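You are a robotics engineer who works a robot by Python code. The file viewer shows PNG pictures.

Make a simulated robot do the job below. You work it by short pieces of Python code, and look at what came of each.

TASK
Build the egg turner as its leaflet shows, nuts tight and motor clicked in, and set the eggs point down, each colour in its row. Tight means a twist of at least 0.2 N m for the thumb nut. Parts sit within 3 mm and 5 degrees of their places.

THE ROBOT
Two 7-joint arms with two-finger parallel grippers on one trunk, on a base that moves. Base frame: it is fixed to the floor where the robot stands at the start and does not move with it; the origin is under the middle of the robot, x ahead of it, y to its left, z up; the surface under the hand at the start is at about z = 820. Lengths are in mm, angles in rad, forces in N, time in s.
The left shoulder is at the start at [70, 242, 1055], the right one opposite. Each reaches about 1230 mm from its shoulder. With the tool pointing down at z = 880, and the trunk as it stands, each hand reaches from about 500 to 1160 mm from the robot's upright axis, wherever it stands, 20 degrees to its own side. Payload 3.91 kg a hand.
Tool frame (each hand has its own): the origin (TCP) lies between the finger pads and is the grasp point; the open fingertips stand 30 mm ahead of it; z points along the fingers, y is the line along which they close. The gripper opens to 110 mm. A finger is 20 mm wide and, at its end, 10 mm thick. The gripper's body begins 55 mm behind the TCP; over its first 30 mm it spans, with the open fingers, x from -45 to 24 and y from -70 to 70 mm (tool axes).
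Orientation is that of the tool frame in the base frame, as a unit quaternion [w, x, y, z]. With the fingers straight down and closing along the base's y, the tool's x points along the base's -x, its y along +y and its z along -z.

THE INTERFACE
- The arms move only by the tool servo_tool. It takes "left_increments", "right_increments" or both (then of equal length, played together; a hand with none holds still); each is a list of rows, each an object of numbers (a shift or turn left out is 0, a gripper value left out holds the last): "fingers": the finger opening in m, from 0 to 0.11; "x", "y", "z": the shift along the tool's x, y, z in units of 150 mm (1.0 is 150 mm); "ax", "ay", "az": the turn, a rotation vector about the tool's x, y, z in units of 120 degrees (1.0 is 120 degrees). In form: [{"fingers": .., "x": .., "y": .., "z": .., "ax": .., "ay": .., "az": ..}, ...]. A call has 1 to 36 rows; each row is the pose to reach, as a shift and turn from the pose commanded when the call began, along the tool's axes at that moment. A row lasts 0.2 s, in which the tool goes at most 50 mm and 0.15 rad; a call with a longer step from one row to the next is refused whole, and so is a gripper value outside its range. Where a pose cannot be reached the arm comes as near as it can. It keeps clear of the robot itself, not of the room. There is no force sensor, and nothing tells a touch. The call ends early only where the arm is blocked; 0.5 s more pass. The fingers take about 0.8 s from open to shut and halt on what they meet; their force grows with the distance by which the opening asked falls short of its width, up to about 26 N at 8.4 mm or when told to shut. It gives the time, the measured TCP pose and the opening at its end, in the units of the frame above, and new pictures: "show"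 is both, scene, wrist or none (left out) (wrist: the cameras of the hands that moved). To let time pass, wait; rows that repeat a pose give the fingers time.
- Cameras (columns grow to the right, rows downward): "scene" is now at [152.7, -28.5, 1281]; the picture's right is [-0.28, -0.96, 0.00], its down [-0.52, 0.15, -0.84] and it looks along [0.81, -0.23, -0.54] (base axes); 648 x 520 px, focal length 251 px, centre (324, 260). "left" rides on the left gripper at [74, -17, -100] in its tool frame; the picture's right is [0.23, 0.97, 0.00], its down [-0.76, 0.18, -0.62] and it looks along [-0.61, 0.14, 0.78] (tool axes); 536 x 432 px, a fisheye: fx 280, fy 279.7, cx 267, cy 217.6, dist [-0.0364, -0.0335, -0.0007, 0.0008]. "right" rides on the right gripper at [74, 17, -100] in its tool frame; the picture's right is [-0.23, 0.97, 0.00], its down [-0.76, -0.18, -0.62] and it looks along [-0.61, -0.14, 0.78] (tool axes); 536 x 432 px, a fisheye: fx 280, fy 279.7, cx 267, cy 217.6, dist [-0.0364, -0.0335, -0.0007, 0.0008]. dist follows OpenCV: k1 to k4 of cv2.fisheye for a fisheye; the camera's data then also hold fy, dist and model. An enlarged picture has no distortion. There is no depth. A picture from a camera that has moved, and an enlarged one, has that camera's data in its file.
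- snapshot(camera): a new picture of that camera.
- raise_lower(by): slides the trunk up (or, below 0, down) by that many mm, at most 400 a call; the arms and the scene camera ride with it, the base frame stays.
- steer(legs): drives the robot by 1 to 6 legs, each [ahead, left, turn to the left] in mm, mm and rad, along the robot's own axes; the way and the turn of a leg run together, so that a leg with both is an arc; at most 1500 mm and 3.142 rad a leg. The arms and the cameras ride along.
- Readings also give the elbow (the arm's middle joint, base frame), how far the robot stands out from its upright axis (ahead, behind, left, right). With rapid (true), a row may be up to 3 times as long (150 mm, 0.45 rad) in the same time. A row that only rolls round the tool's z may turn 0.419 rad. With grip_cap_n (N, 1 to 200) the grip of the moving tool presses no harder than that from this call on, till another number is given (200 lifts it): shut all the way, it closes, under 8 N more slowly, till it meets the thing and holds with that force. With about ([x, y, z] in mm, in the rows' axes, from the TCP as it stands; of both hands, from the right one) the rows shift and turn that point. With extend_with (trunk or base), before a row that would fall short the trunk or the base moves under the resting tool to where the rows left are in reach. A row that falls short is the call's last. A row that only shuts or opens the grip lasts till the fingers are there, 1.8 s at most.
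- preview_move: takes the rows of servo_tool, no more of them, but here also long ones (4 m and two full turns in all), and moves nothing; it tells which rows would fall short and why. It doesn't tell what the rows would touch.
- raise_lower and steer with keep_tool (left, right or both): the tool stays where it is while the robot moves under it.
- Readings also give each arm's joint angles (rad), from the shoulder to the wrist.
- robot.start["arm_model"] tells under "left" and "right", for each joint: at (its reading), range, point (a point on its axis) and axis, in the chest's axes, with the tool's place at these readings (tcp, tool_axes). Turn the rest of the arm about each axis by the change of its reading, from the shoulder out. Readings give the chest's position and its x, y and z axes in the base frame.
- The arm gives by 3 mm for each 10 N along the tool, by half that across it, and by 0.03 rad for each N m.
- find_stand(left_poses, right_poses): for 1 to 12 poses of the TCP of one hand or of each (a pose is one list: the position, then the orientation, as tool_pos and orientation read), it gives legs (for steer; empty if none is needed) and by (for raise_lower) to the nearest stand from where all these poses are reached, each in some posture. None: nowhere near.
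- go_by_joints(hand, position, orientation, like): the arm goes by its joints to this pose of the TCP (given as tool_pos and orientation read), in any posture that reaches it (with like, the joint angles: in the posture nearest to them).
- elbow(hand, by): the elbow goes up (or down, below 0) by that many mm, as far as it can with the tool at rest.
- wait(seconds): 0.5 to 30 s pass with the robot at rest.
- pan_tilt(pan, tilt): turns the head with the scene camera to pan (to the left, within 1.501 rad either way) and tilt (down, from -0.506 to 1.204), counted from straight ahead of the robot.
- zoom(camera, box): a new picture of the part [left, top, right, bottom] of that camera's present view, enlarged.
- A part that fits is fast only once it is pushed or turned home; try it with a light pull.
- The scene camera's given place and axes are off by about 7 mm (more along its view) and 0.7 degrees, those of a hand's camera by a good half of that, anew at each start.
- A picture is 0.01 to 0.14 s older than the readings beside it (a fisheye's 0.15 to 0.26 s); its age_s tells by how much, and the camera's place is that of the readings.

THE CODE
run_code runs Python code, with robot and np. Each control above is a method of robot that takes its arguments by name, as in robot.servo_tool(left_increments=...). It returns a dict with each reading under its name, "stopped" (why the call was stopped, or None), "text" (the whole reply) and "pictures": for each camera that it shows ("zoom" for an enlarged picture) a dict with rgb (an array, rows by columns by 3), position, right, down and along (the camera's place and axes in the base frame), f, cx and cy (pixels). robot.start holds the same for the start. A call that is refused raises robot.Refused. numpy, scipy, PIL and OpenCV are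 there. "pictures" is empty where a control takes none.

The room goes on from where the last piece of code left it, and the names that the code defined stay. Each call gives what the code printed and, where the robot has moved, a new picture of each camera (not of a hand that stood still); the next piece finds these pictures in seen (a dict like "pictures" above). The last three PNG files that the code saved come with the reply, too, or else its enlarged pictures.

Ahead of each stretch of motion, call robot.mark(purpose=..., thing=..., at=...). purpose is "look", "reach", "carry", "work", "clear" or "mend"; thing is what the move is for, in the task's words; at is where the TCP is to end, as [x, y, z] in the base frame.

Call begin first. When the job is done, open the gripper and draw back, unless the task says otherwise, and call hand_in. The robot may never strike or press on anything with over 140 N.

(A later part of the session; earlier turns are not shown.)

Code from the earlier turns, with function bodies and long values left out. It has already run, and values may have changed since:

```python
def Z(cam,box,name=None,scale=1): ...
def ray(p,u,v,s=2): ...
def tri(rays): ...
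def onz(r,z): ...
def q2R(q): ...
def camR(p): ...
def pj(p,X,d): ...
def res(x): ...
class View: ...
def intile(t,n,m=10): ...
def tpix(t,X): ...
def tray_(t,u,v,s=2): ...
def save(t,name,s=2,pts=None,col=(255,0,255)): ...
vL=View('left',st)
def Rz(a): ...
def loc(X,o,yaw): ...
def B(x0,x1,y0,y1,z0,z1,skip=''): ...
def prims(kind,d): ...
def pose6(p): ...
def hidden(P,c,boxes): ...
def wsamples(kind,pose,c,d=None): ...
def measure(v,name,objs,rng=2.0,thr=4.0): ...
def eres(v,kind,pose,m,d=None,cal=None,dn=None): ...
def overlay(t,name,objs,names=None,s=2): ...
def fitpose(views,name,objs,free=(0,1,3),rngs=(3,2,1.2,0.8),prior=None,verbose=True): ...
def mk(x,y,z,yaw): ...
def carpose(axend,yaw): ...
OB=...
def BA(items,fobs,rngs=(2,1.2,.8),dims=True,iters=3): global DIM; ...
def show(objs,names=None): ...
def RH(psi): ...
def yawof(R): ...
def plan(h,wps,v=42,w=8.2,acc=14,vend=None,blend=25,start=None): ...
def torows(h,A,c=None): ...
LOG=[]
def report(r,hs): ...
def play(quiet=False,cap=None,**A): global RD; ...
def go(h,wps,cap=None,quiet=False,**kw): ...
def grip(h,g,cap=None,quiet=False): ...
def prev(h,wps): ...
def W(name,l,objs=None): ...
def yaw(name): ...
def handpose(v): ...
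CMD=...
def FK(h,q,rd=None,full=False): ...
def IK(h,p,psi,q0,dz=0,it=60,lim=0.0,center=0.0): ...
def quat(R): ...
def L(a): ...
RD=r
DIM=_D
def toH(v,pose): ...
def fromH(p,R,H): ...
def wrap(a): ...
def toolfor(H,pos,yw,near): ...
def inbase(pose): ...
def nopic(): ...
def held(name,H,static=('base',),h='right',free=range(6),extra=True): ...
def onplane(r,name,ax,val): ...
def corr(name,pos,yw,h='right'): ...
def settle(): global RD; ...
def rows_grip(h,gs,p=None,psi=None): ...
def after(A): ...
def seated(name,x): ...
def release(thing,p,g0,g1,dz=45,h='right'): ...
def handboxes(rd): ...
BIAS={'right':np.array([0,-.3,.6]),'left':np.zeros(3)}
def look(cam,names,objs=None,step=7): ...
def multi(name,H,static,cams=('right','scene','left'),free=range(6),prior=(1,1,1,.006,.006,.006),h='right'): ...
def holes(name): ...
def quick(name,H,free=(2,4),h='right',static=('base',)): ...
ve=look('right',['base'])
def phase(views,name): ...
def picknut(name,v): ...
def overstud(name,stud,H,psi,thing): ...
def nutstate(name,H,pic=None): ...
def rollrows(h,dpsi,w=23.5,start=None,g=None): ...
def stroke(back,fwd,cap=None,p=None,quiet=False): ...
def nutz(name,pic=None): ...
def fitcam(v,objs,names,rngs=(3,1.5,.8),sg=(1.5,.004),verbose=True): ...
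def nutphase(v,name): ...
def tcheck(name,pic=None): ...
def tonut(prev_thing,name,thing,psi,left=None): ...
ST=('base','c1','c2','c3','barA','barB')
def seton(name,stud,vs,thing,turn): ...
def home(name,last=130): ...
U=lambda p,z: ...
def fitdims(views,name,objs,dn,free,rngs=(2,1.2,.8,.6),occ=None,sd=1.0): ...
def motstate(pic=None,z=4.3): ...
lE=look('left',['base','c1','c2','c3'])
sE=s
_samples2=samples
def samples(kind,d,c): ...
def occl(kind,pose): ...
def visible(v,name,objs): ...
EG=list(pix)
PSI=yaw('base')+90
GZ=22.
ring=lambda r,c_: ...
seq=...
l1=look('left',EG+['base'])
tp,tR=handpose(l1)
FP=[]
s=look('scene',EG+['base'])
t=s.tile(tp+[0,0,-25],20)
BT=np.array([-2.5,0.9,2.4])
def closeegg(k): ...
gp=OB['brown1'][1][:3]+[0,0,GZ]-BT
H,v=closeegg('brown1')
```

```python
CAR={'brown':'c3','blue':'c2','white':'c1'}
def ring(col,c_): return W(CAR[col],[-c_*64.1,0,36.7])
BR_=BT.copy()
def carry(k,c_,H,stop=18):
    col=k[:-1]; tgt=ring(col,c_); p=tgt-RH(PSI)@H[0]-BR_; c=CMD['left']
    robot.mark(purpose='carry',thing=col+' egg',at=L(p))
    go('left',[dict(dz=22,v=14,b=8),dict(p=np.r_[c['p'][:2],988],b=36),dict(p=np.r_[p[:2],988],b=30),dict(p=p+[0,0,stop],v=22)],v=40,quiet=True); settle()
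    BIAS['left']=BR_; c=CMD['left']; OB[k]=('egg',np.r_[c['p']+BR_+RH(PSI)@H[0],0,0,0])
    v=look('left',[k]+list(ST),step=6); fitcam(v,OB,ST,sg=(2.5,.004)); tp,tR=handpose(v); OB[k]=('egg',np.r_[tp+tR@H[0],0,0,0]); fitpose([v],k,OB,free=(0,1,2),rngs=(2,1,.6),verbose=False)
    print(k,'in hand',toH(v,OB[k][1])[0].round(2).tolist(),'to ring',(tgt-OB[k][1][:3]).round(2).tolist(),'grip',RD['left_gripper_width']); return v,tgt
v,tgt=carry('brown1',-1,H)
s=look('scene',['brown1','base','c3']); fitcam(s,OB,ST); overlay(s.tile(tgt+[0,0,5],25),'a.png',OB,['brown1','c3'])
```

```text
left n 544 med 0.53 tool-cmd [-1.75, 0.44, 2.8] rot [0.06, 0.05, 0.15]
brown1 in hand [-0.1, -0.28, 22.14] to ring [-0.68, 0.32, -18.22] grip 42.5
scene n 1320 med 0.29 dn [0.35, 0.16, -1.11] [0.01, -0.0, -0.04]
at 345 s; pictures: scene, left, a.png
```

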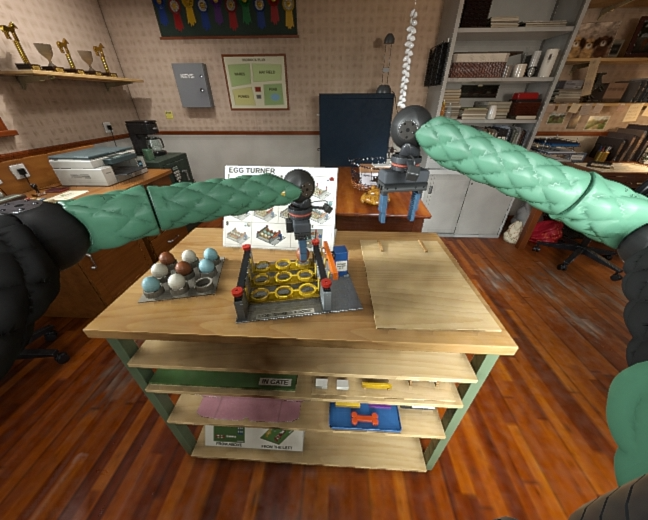

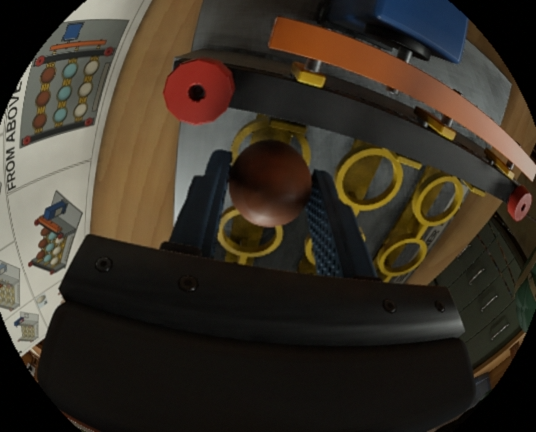

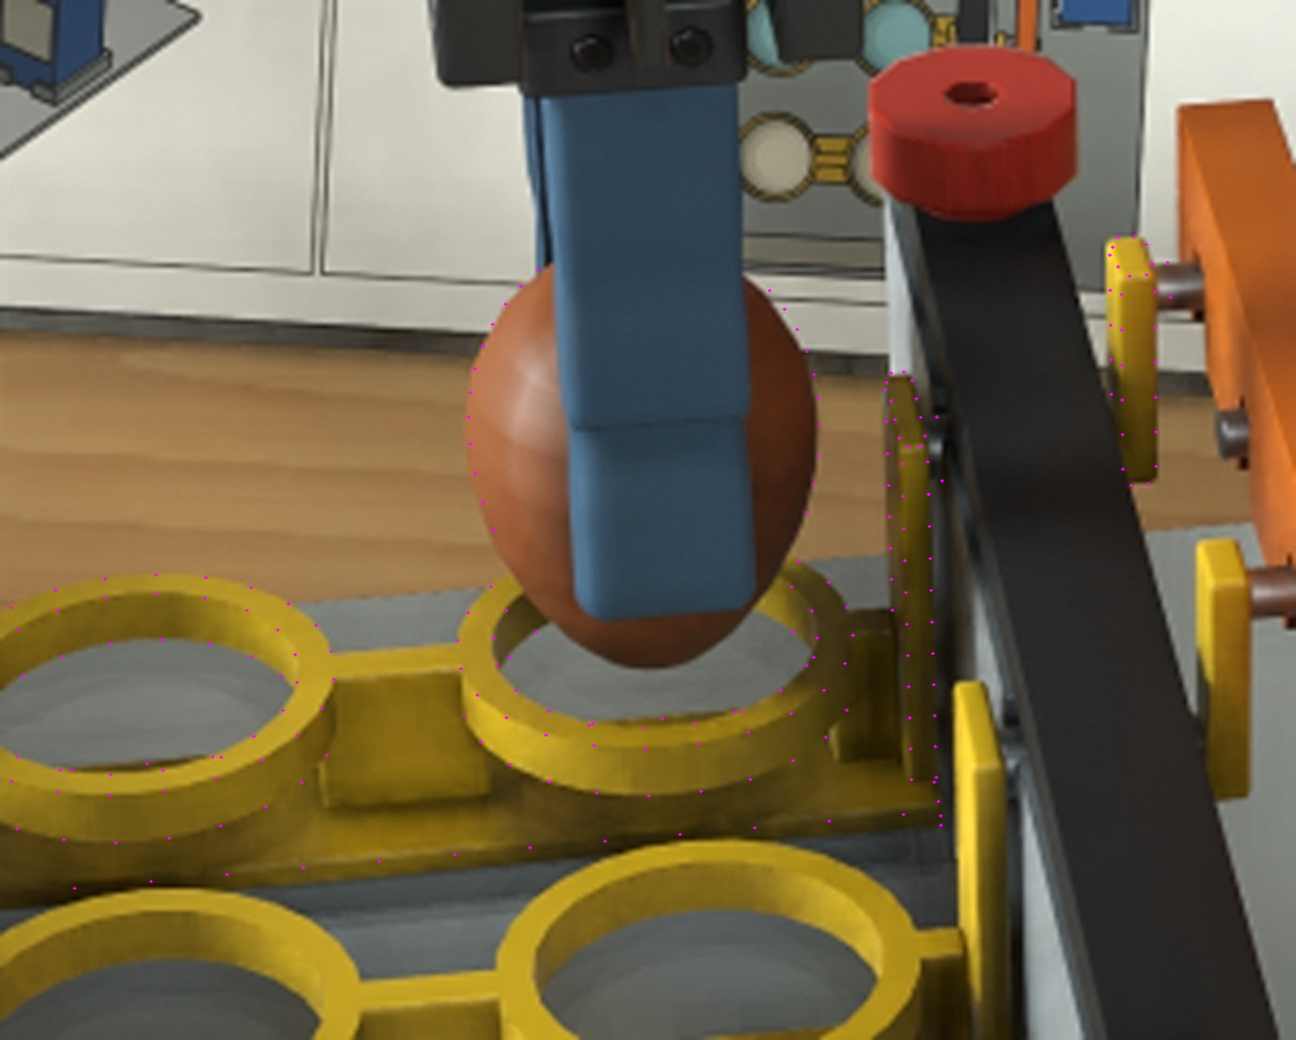

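```python
def seat(k,tgt):
    c=CMD['left']; d=tgt-OB[k][1][:3]; p=c['p']+d
    go('left',[dict(p=p+[0,0,9],v=6,b=3),dict(p=p,v=4)],quiet=True); OB[k]=('egg',np.r_[tgt,0,0,0])
    s=look('scene',[k,'base']); fitcam(s,OB,ST,verbose=False); T=dict(OB); fitpose([s],k,T,free=(1,2),rngs=(2,1,.6),verbose=False); e=T[k][1][:3]-tgt; print(k,'seated, off by',e.round(2).tolist()); assert abs(e[2])<2.5
def letgo(k):
    p=CMD['left']['p'].copy(); robot.mark(purpose='clear',thing=k[:-1]+' egg',at=L(p+[0,0,45]))
    A=rows_grip('left',[46,50,53]); A=np.vstack([A,plan('left',[dict(dz=42,v=18)],start=after(A))]); play(left=A,quiet=True); return p
def reach(k,p,stop=0):
    gp=OB[k][1][:3]+[0,0,GZ]-BT; robot.mark(purpose='reach',thing=k[:-1]+' egg',at=L(gp)); BIAS['left']=BT
    go('left',[dict(p=np.r_[p[:2],966],b=14),dict(p=np.r_[gp[:2],966],g=54,b=30),dict(p=gp+[0,0,34],v=24,b=5),dict(p=gp+[0,0,stop],g=52,v=11)],v=40,quiet=True)
def checkegg(k,c_,views):
    T=dict(OB); fitpose(views,k,T,free=(0,1,2),rngs=(2,1,.6),verbose=False); print(k,'from its ring',(T[k][1][:3]-ring(k[:-1],c_)).round(2).tolist()); OB[k]=T[k]
BR_=v.dp.copy()
seat('brown1',tgt); p=letgo('brown1'); reach('brown2',p)
s=look('scene',['brown1','base','c3']); fitcam(s,OB,ST); r_=look('right',['brown1','base','c3','c2']); fitcam(r_,OB,ST); checkegg('brown1',-1,[s,r_])
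overlay(s.tile(tgt+[0,0,5],25),'a.png',OB,['brown1','c3'],s=1)
rest=[e for e in EG if OB[e][1][1]>100]; v=look('left',rest); fitcam(v,OB,rest,sg=(2,.004)); tp,tR=handpose(v); print(tR.T@(OB['brown2'][1][:3]-tp))
```

```text
brown1 seated, off by [0.0, -0.17, -1.19]
scene n 1306 med 0.27 dn [0.47, 0.54, -0.89] [0.03, -0.01, -0.04]
right n 870 med 0.37 tool-cmd [-0.46, -0.92, 1.54] rot [0.01, -0.03, 0.15]
brown1 from its ring [-0.81, 0.23, -0.46]
left n 186 med 0.33 tool-cmd [-2.74, 0.81, 3.61] rot [0.22, 0.25, 0.17]
[-0.  -0.3 23.2]
at 352 s; pictures: scene, left, a.png
```

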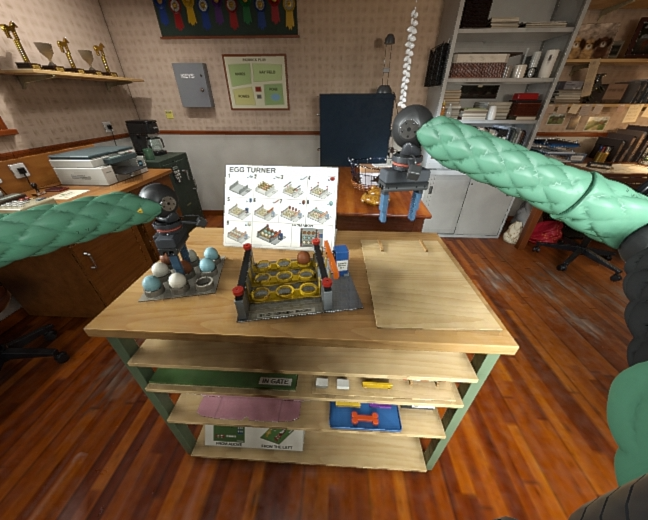

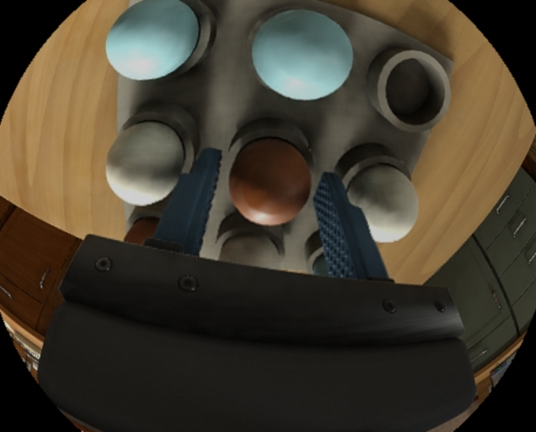

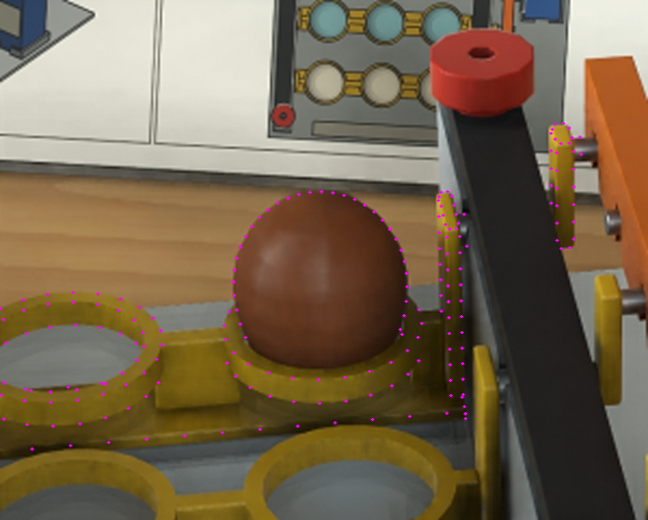

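```python
def place(k,c_,H):
    col=k[:-1]; tgt=ring(col,c_); b=BR_+(BT-BR_)*0.2*(c_+1); p=tgt-RH(PSI)@H[0]-b; c=CMD['left']; BIAS['left']=b
    robot.mark(purpose='carry',thing=col+' egg',at=L(p))
    go('left',[dict(dz=22,v=14,b=8),dict(p=np.r_[c['p'][:2],988],b=36),dict(p=np.r_[p[:2],988],b=30),dict(p=p+[0,0,26],v=22,b=4),dict(p=p+[0,0,8],v=8,b=3),dict(p=p,v=4)],v=40,quiet=True)
    OB[k]=('egg',np.r_[tgt,0,0,0]); s=look('scene',[k,'base']); fitcam(s,OB,ST,verbose=False); T=dict(OB); fitpose([s],k,T,free=(1,2),rngs=(2,1,.6),verbose=False); e=T[k][1][:3]-tgt
    print(k,'seated, off by',e.round(2).tolist(),'grip',RD['left_gripper_width']); assert abs(e[2])<2.5 and 38<RD['left_gripper_width']<44
SLOT={'brown1':-1}
def cycle(k,c_,nxt):
    H,v=closeegg(k); assert abs(H[0][0])<2 and abs(H[0][1])<1.5
    place(k,c_,H); SLOT[k]=c_; p=letgo(k)
    if nxt: reach(nxt,p)
    else: return p
    s=look('scene',[k,'base']); fitcam(s,OB,ST,verbose=False); r_=look('right',[k,'base','c3','c2','c1']); fitcam(r_,OB,ST,verbose=False); checkegg(k,c_,[s,r_])
    rest=[e for e in EG if OB[e][1][1]>100]; v=look('left',rest+['base']); fitcam(v,OB,rest+list(ST),sg=(2,.004),verbose=False); tp,tR=handpose(v); e=tR.T@(OB[nxt][1][:3]-tp); print(nxt,'between fingers',e.round(1).tolist()); assert abs(e[1]+.3)<1.5 and abs(e[0])<2
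    return s
cycle('brown2',0,'brown3'); s=cycle('brown3',1,'blue2')
save(s.box([226,225,370,341]),'a.png',1)
```

```text
t=353.3 left pos [881.3 206.3 878.1] err [-1.2 -0.6  1.1] psi 82.5 rot err deg [0.34, 0.3, 0.08] grip 42.6 q [1.64, 0.68, -1.65, 1.53, -1.52, 1.54, -0.86]
left n 147 med 0.38 tool-cmd [-2.69, 0.75, 2.52] rot [0.33, 0.38, 0.15]
brown2 moved [-0.11, -0.5, -0.04] in hand [0.44, -0.29, 22.16]
brown2 seated, off by [0.0, -0.14, -0.62] grip 42.3
brown2 from its ring [-0.37, -0.42, -0.5]
brown3 between fingers [0.4, -0.7, 24.1]
t=364.8 left pos [955.9 268.3 879.6] err [-0.4  0.6  2.6] psi 82.5 rot err deg [0.17, 0.15, 0.15] grip 42.2 q [1.63, 0.65, -1.65, 1.3, -1.52, 1.54, -1.06]
left n 186 med 0.35 tool-cmd [-3.38, 1.57, 2.24] rot [0.09, 0.11, 0.12]
brown3 moved [-0.66, 0.18, -0.04] in hand [0.49, -0.33, 21.88]
brown3 seated, off by [0.0, -0.11, -0.95] grip 42.2
brown3 from its ring [-0.37, -0.19, -0.72]
blue2 between fingers [0.7, -0.5, 24.7]
at 374 s; pictures: scene, left, a.png
```

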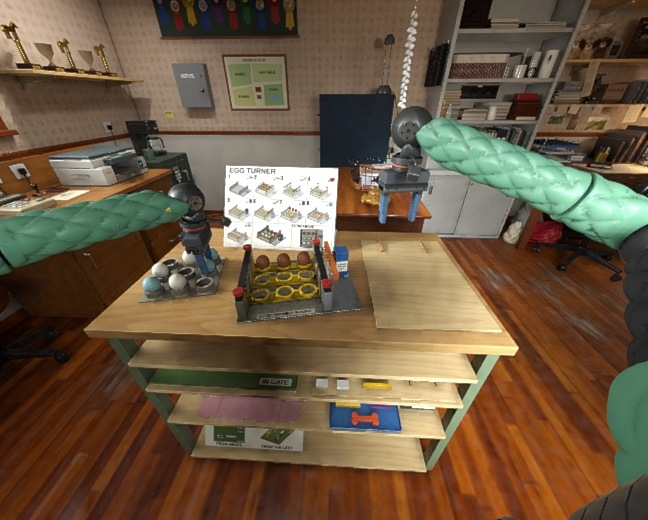

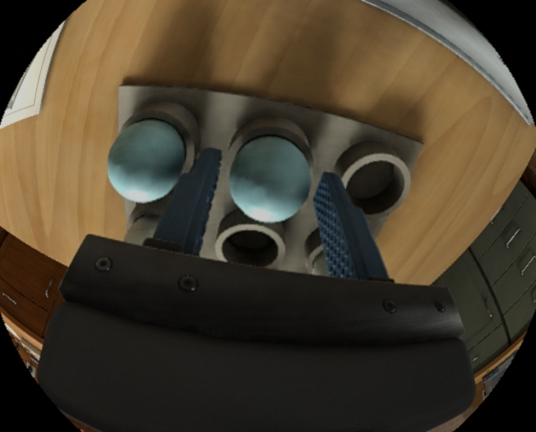

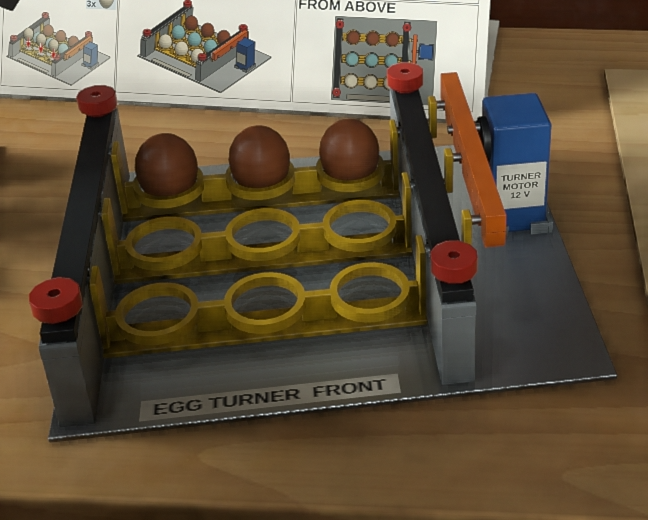

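```python
cycle('blue2',-1,'blue3'); cycle('blue3',0,'blue1'); s=cycle('blue1',1,'white1')
save(s.box([226,225,370,341]),'a.png',1)
```

```text
t=375.1 left pos [874.9 140.2 879.8] err [-1.1  0.9  2.6] psi 82.5 rot err deg [0.34, 0.3, 0.15] grip 42.4 q [1.63, 0.6, -1.65, 1.53, -1.52, 1.53, -0.77]
left n 91 med 0.64 tool-cmd [-2.48, 1.33, 2.21] rot [-0.01, 0.17, 0.21]
blue2 moved [0.31, 0.14, -0.39] in hand [0.24, -0.4, 22.2]
blue2 seated, off by [0.0, 0.18, -0.5] grip 42.4
blue2 from its ring [-0.27, -0.16, -0.57]
blue3 between fingers [-0.2, -0.5, 21.9]
t=386.0 left pos [940.7 132.8 877.4] err [-2.8  0.2  0.8] psi 82.5 rot err deg [0.23, -0.26, -0.01] grip 42.3 q [1.63, 0.51, -1.65, 1.32, -1.52, 1.53, -0.89]
left n 73 med 0.48 tool-cmd [-2.25, 1.0, 2.86] rot [-0.04, -0.19, 0.14]
blue3 moved [0.67, 0.07, 1.83] in hand [-0.03, -0.34, 20.63]
blue3 seated, off by [0.0, -0.2, -0.35] grip 42.3
blue3 from its ring [0.13, -0.29, -0.32]
blue1 between fingers [0.3, -0.5, 22.6]
t=397.8 left pos [820.  281.8 878.9] err [-1.9  0.7  2.2] psi 82.5 rot err deg [0.42, 0.22, -0.01] grip 42.2 q [1.65, 0.86, -1.66, 1.7, -1.53, 1.53, -0.86]
left n 118 med 0.26 tool-cmd [-3.0, 0.27, 2.22] rot [0.37, 0.27, -0.02]
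blue1 moved [-0.23, -0.09, 0.13] in hand [-0.45, -0.32, 21.69]
blue1 seated, off by [0.0, 0.26, -0.25] grip 0.3
Traceback (most recent call last):
  File "code80", line 2, in <module>
    cycle('blue2',-1,'blue3'); cycle('blue3',0,'blue1'); s=cycle('blue1',1,'white1')
                                                           ~~~~~^^^^^^^^^^^^^^^^^^^^
  File "code79", line 11, in cycle
    place(k,c_,H); SLOT[k]=c_; p=letgo(k)
    ~~~~~^^^^^^^^
  File "code79", line 7, in place
    print(k,'seated, off by',e.round(2).tolist(),'grip',RD['left_gripper_width']); assert abs(e[2])<2.5 and 38<RD['left_gripper_width']<44
                                                                                          ^^^^^^^^^^^^^^^^^^^^^^^^^^^^^^^^^^^^^^^^^^^^^^^^
AssertionError
at 402 s; pictures: scene, left, 1975_zoom.png, 1976_zoom.png, 1977_zoom.png
```

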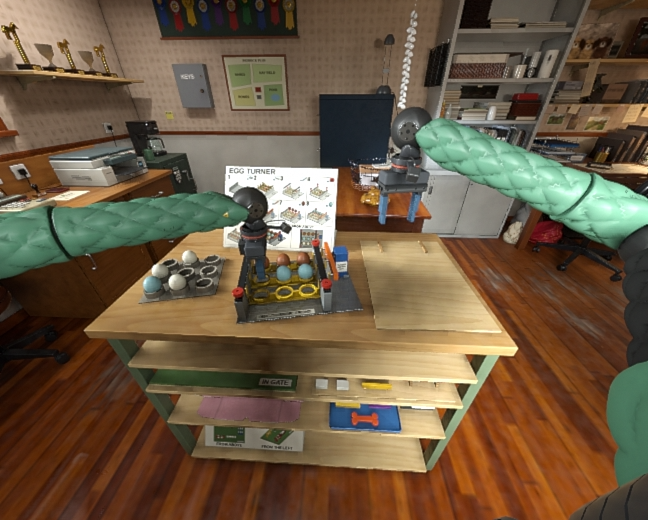

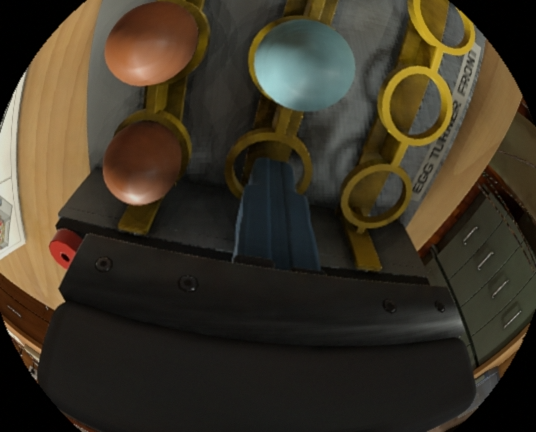

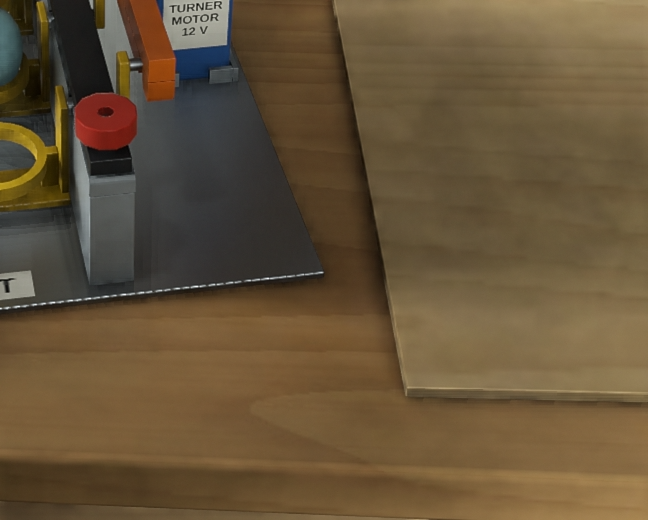

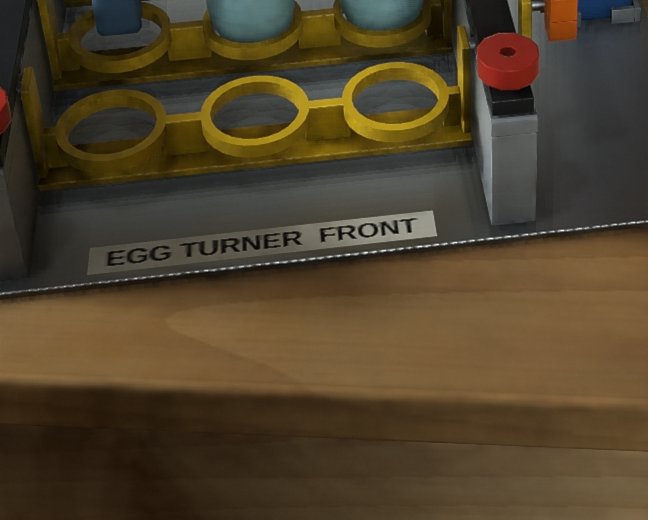

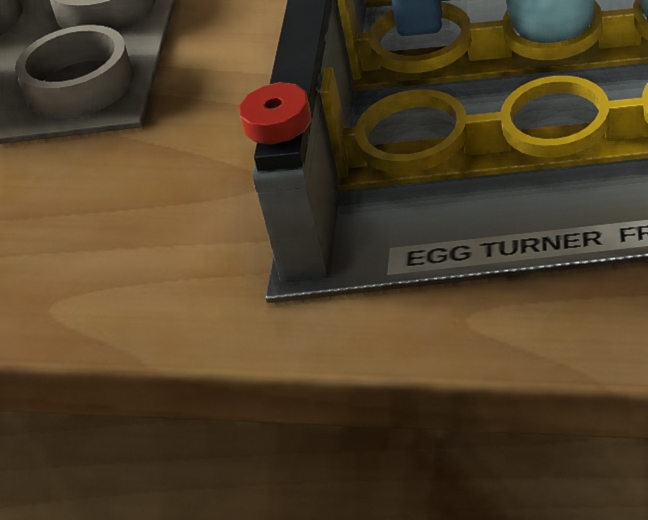

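```python
for r,c in LOG[-4:]: print(r['time'],r['left_tool_pos'],r['left_gripper_width'],c['left']['p'],c['left']['g'],r['stopped'])
print(LOG[-1][0]['text'][:300])
OB['blue1']=('egg',np.r_[819.26,282.05,857.4,0,0,0])
rest=[e for e in EG if OB[e][1][1]>100]
s=look('scene',rest+['base']); fitcam(s,OB,[e for e in rest if e!='blue1']+list(ST)); T=dict(OB); fitpose([s],'blue1',T,free=(1,2),rngs=(4,2,1,.6))
t=s.tile(OB['blue1'][1][:3]+[0,-25,0],30); overlay(t,'a.png',OB,['blue1'])
```

```text
392.4 [753.5, -84.0, 930.5] 53.5 [753.3 -83.8 929.3] 53.0 None
396.4 [820.0, 281.0, 879.0] 53.5 [821.9 281.1 876.7] 52.0 None
397.8 [820.0, 281.8, 878.9] 42.2 [821.9 281.1 876.7] 0.0 None
402.1 [760.7, -19.4, 889.9] 0.3 [762.2 -20.8 888.1] 0.0 None
time: 402.1
left_tool_pos: [760.7, -19.4, 889.9]
left_orientation: [-0.001, -0.66, 0.751, 0.002]
left_gripper_width: 0.3
left_joint angles: [1.658, 0.457, -1.648, 1.737, -1.504, 1.518, -0.424]
left_elbow: [569.3, 448.0, 1110.2]
right_tool_pos: [690.2, -390.5, 1048.9]
right_orientation: [-0.001, 0.06
scene n 1061 med 0.35 dn [0.2, 0.67, -0.92] [0.04, 0.02, 0.0]
blue1 [819.3 279.8 859.3] [0.0, 0.0, 0.0] n [30] med 0.43
at 402 s; pictures: a.png
```

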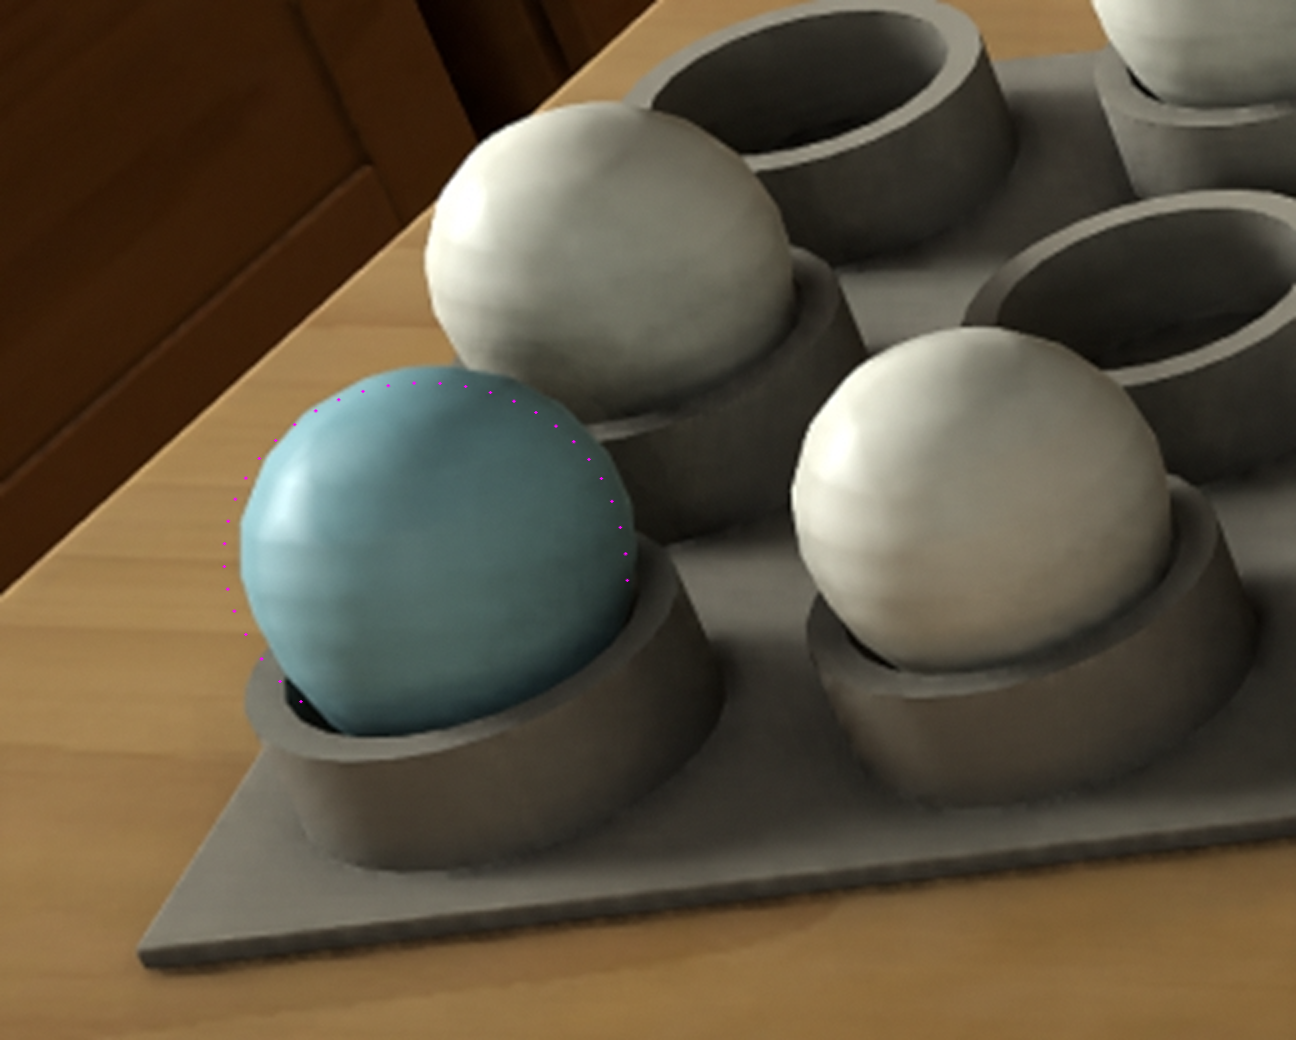

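```python
p=CMD['left']['p'].copy(); gp=OB['blue1'][1][:3]+[0,0,GZ]-BT; BIAS['left']=BT
robot.mark(purpose='mend',thing='blue egg',at=L(gp))
go('left',[dict(dz=30,v=18,b=8),dict(p=np.r_[p[:2],968],g=20,b=14),dict(p=np.r_[gp[:2],968],g=56,b=30),dict(p=gp+[0,0,42],v=20)],v=40); settle()
DIM.update(eL=28.5,eA=20.8,ek=0.21)
_TT=np.linspace(1e-3,np.pi-1e-3,400)
def eggprof(d):
    ct=np.cos(_TT); r=d['eA']*np.sin(_TT)*(1+d['ek']*ct); z=d['eL']*ct; dr=np.gradient(r,_TT); dz=np.gradient(z,_TT)
    cm=(-1+np.sqrt(1+8*d['ek']**2))/(4*d['ek']); return r,z-d['eL']*cm,np.arctan2(-dz,dr)
ZMIN=[-11]
def samples(kind,d,c):
    if kind!='egg': return _samples2(kind,d,c)
    r,z,an=eggprof(d); a=(np.arange(72)+.5)/72*2*np.pi; D_=np.linalg.norm(c); w=c/D_; e1=np.cross([0,0,1.],w); e1/=np.linalg.norm(e1); e2=np.cross(w,e1)
    u=np.outer(np.cos(a),e1)+np.outer(np.sin(a),e2); sb=np.full(72,22/D_)
    for _ in range(3):
        n=u*np.sqrt(1-sb**2)[:,None]+np.outer(sb,w); h=np.hypot(n[:,0],n[:,1])+1e-9; th=np.arctan2(h,n[:,2]); p=np.c_[n[:,:2]/h[:,None]*np.interp(th,an,r)[:,None],np.interp(th,an,z)]; sb=(n*p).sum(1)/D_
    t=np.cross(n,c-p); return p,t/np.linalg.norm(t,axis=1)[:,None],p[:,2]>ZMIN[0]
rest=[e for e in EG if OB[e][1][1]>100]; wh=[e for e in rest if e!='blue1']
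lb1=look('left',rest); fitcam(lb1,OB,wh,sg=(1,.003)); sb1=look('scene',rest+['base']); fitcam(sb1,OB,wh+list(ST))
T=dict(OB); fitdims([lE,sE,vL,lb1,sb1],'white1',T,['eL','eA','ek'],(0,1,2),sd=np.array([1,1,.05]))
T=dict(OB); fitpose([lb1,sb1],'blue1',T,free=(0,1,2,4,5),rngs=(3,2,1,.6),prior=(3,3,3,.2,.2,.2)); print(T['blue1'][1][:3]-OB['blue1'][1][:3])
save(lb1.box([205,85,325,205]),'a.png')
```

```text
t=405.4 left pos [819.8 281.5 921. ] err [-2.   0.3  2. ] psi 82.5 rot err deg [0.02, 0.32, 0.15] grip 56.3 q [1.69, 0.86, -1.64, 1.7, -1.49, 1.58, -0.87]
left n 165 med 0.23 tool-cmd [-2.76, 0.03, 2.88] rot [0.1, 0.22, -0.15]
scene n 1225 med 0.37 dn [0.64, 1.16, -0.9] [0.07, -0.02, 0.05]
white1 [812.55, 214.59, 856.79] [0.0, 0.0, 0.0] {'eL': 28.19, 'eA': 20.9, 'ek': 0.2} [67, 44, 48, 69, 44] 0.28
blue1 [823.3 281.6 856.6] [0.0, 6.93, 2.37] n [61, 33] med 0.45
[ 4.1 -0.4 -0.8]
at 406 s; pictures: scene, left, a.png
```

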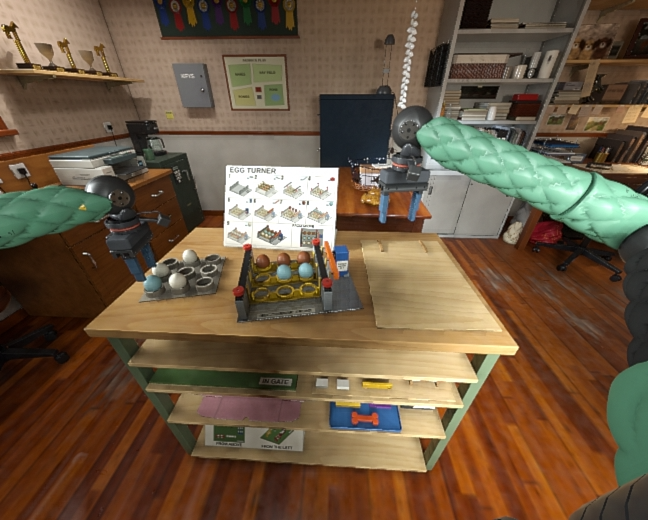

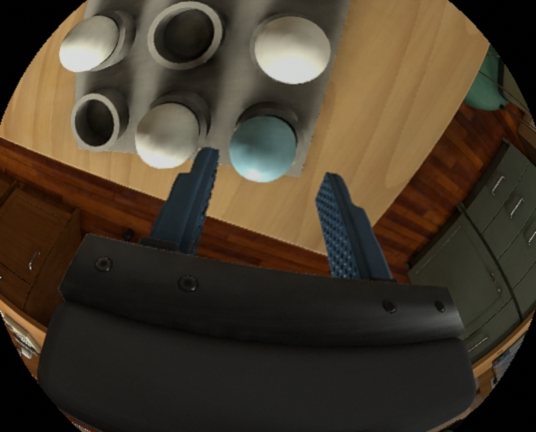

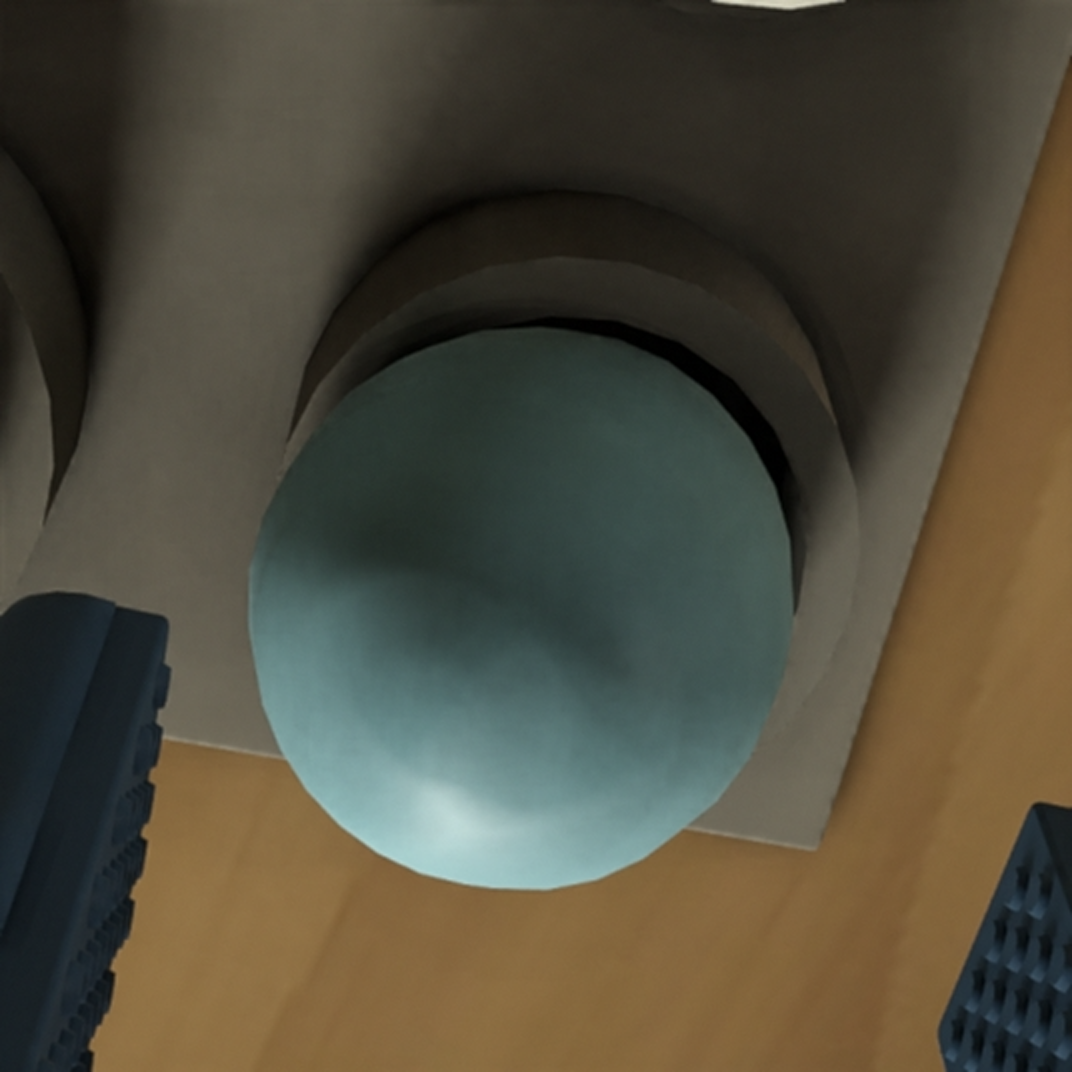

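```python
_prims=prims
DIM.update(qi=20.5,qo=24.5,qh=20.)
def prims(kind,d): return [('ring',np.zeros(3),d['qi'],d['qo'],0.,d['qh'])] if kind=='cup' else _prims(kind,d)
T=dict(OB); T['cup']=('cup',np.array([880.0,207.75,823.6,0,0,0]))
lb1.tile([880,207,840]); sb1.tile([880,207,840],30)
fitdims([lb1,sb1],'cup',T,['qi','qo','qh'],(0,1),rngs=(3,2,1,.6),sd=3)
overlay(sb1.tiles[-1],'a.png',T,['cup'],s=1)
```

```text
cup [880.24, 207.72, 823.6] [0.0, 0.0, 0.0] {'qi': 20.34, 'qo': 24.96, 'qh': 20.21} [53, 35] 0.19
at 406 s; pictures: a.png
```

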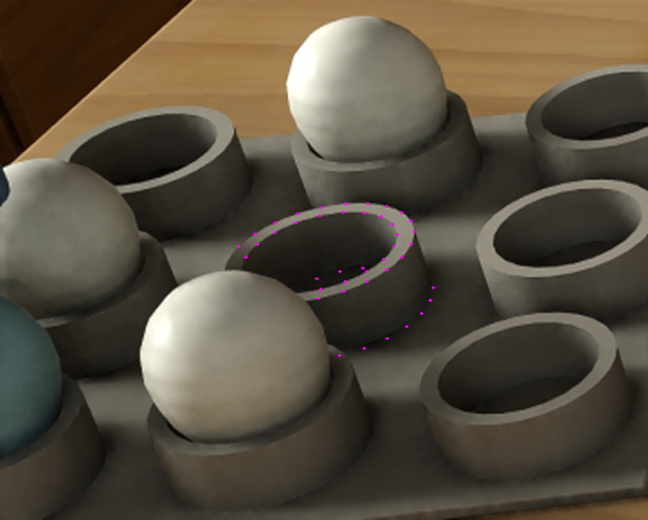

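```python
for k in wh: fitpose([lE,sE,vL,lb1,sb1],k,OB,free=(0,1,2),rngs=(1.5,1,.6),verbose=False)
show(OB,wh); GZ=19.5
def ring(col,c_): return W(CAR[col],[-c_*64.1,0,35.8])
cen=np.array([819.2,282.0,856.8]); BT=np.array([-2.6,0.6,2.5]); gp=cen+[0,0,GZ]-BT; BIAS['left']=BT
A=plan('left',[dict(p=gp+[3,0,28],v=10,b=5),dict(p=gp+[3,0,0],v=9)])
A=np.vstack([A]+[np.r_[gp+[dx,0,0],PSI,g] for dx,g in((2.2,53),(1.2,50),(0.2,47),(-0.3,46))]); play(left=A)
c=CMD['left']; play(left=np.array([np.r_[c['p'],c['psi'],0]]),cap=11)
go('left',[dict(dz=12,v=5)]); settle()
def eggstate(k,static,cams=('left','scene'),zmin=-40,prior=(2,2,2,.1,.1,.1)):
    vs=[]
    for cam in cams:
        v=look(cam,[k]+list(static),step=5); fitcam(v,OB,static,sg=(1.5,.003),verbose=cam=='left'); vs.append(v)
    ZMIN[0]=zmin; fitpose(vs,k,OB,free=(0,1,2,4,5),rngs=(3,2,1,.6),prior=prior); ZMIN[0]=-11; return vs
OB['blue1']=('egg',np.r_[cen+[0,0,12],0,0,0])
vs=eggstate('blue1',wh+['base'],zmin=-20); H=toH(vs[0],OB['blue1'][1]); print(H[0],RD['left_gripper_width'])
ZMIN[0]=-40; overlay(vs[1].tile(OB['blue1'][1][:3],22),'a.png',OB,['blue1']); ZMIN[0]=-11
```

```text
white1 [812.55, 214.6, 856.8] [0.0, 0.0, 0.0]
white2 [886.86, 275.33, 856.81] [0.0, 0.0, 0.0]
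white3 [947.44, 200.93, 857.1] [0.0, 0.0, 0.0]
t=409.4 left pos [820.  283.1 876.9] err [-1.5  1.7  3.1] psi 82.5 rot err deg [0.25, 0.06, -0.01] grip 47.2 q [1.64, 0.86, -1.66, 1.7, -1.54, 1.52, -0.86]
t=410.1 left pos [820.2 282.6 876.9] err [-1.3  1.2  3.1] psi 82.5 rot err deg [0.18, 0.31, -0.01] grip 42.8 q [1.64, 0.86, -1.66, 1.7, -1.54, 1.53, -0.86]
t=411.0 left pos [819.3 283.3 887.9] err [-2.2  1.9  2.1] psi 82.5 rot err deg [0.18, 0.31, -0.01] grip 42.8 q [1.65, 0.86, -1.66, 1.7, -1.52, 1.54, -0.86]
left n 176 med 0.28 tool-cmd [-1.41, 1.56, 2.62] rot [0.23, 0.15, -0.37]
blue1 [820.1 279.9 868.5] [0.0, 4.88, 5.01] n [43, 29] med 0.67
[ 3.1 -0.5 20. ] 42.8
at 412 s; pictures: scene, left, a.png
```

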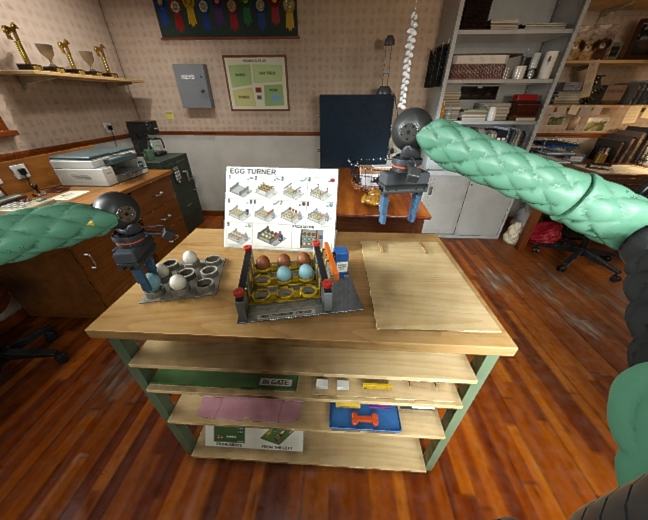

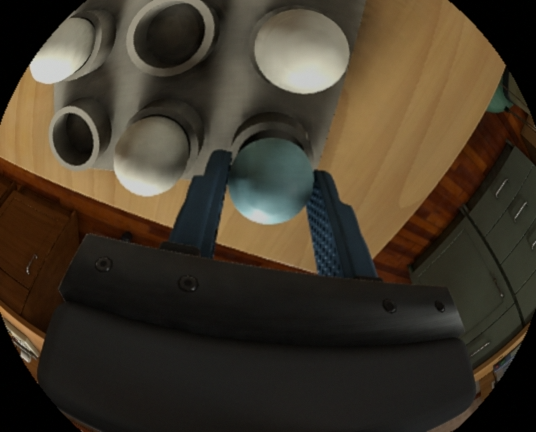

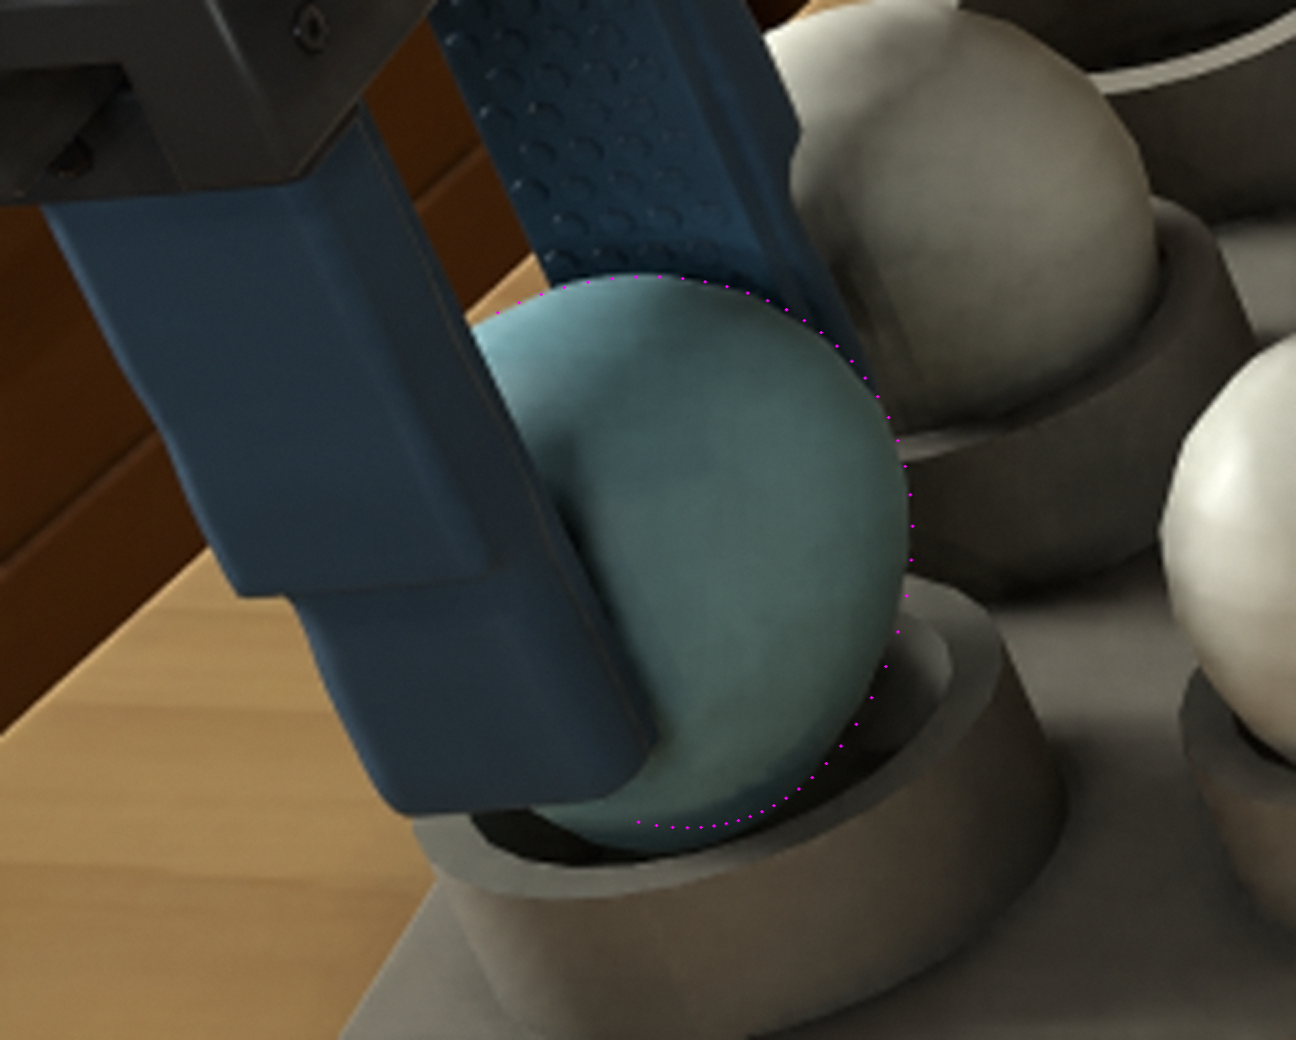

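```python
b=BR_+(BT-BR_)*0.4; tgt=ring('blue',1); c=CMD['left']; p=tgt-RH(PSI)@H[0]-b+[0,0,62]; BIAS['left']=b
robot.mark(purpose='carry',thing='blue egg',at=L(p-[0,0,62]))
go('left',[dict(dz=22,v=10,b=8),dict(p=np.r_[c['p'][:2],985],b=30),dict(p=np.r_[p[:2],985],b=20),dict(p=p,v=14)],v=32); settle()
assert RD['left_gripper_width']>40
OB['blue1']=('egg',np.r_[p+b+RH(PSI)@H[0],0,np.radians(9),np.radians(8)])
vs=eggstate('blue1',ST,cams=('left','scene','right'),prior=(2,2,2,.3,.3,.3)); print(toH(vs[0],OB['blue1'][1])[0])
ZMIN[0]=-40; overlay(vs[1].tile(OB['blue1'][1][:3],22),'a.png',OB,['blue1']); overlay(vs[2].tile(OB['blue1'][1][:3],25),'b.png',OB,['blue1']); ZMIN[0]=-11
```

```text
t=415.4 left pos [761.3 -16.8 948. ] err [-1.2  0.4  0.5] psi 82.5 rot err deg [-0.17, -0.15, 0.08] grip 42.8 q [1.73, 0.47, -1.62, 1.74, -1.44, 1.56, -0.44]
left n 557 med 0.41 tool-cmd [-2.18, 0.75, 2.44] rot [-0.13, 0.07, 0.03]
blue1 [760.4 -19.1 929.1] [0.0, 16.65, 7.15] n [59, 44, 37] med 0.26
[ 2.6 -0.5 20.8]
at 416 s; pictures: scene, left, a.png, b.png
```

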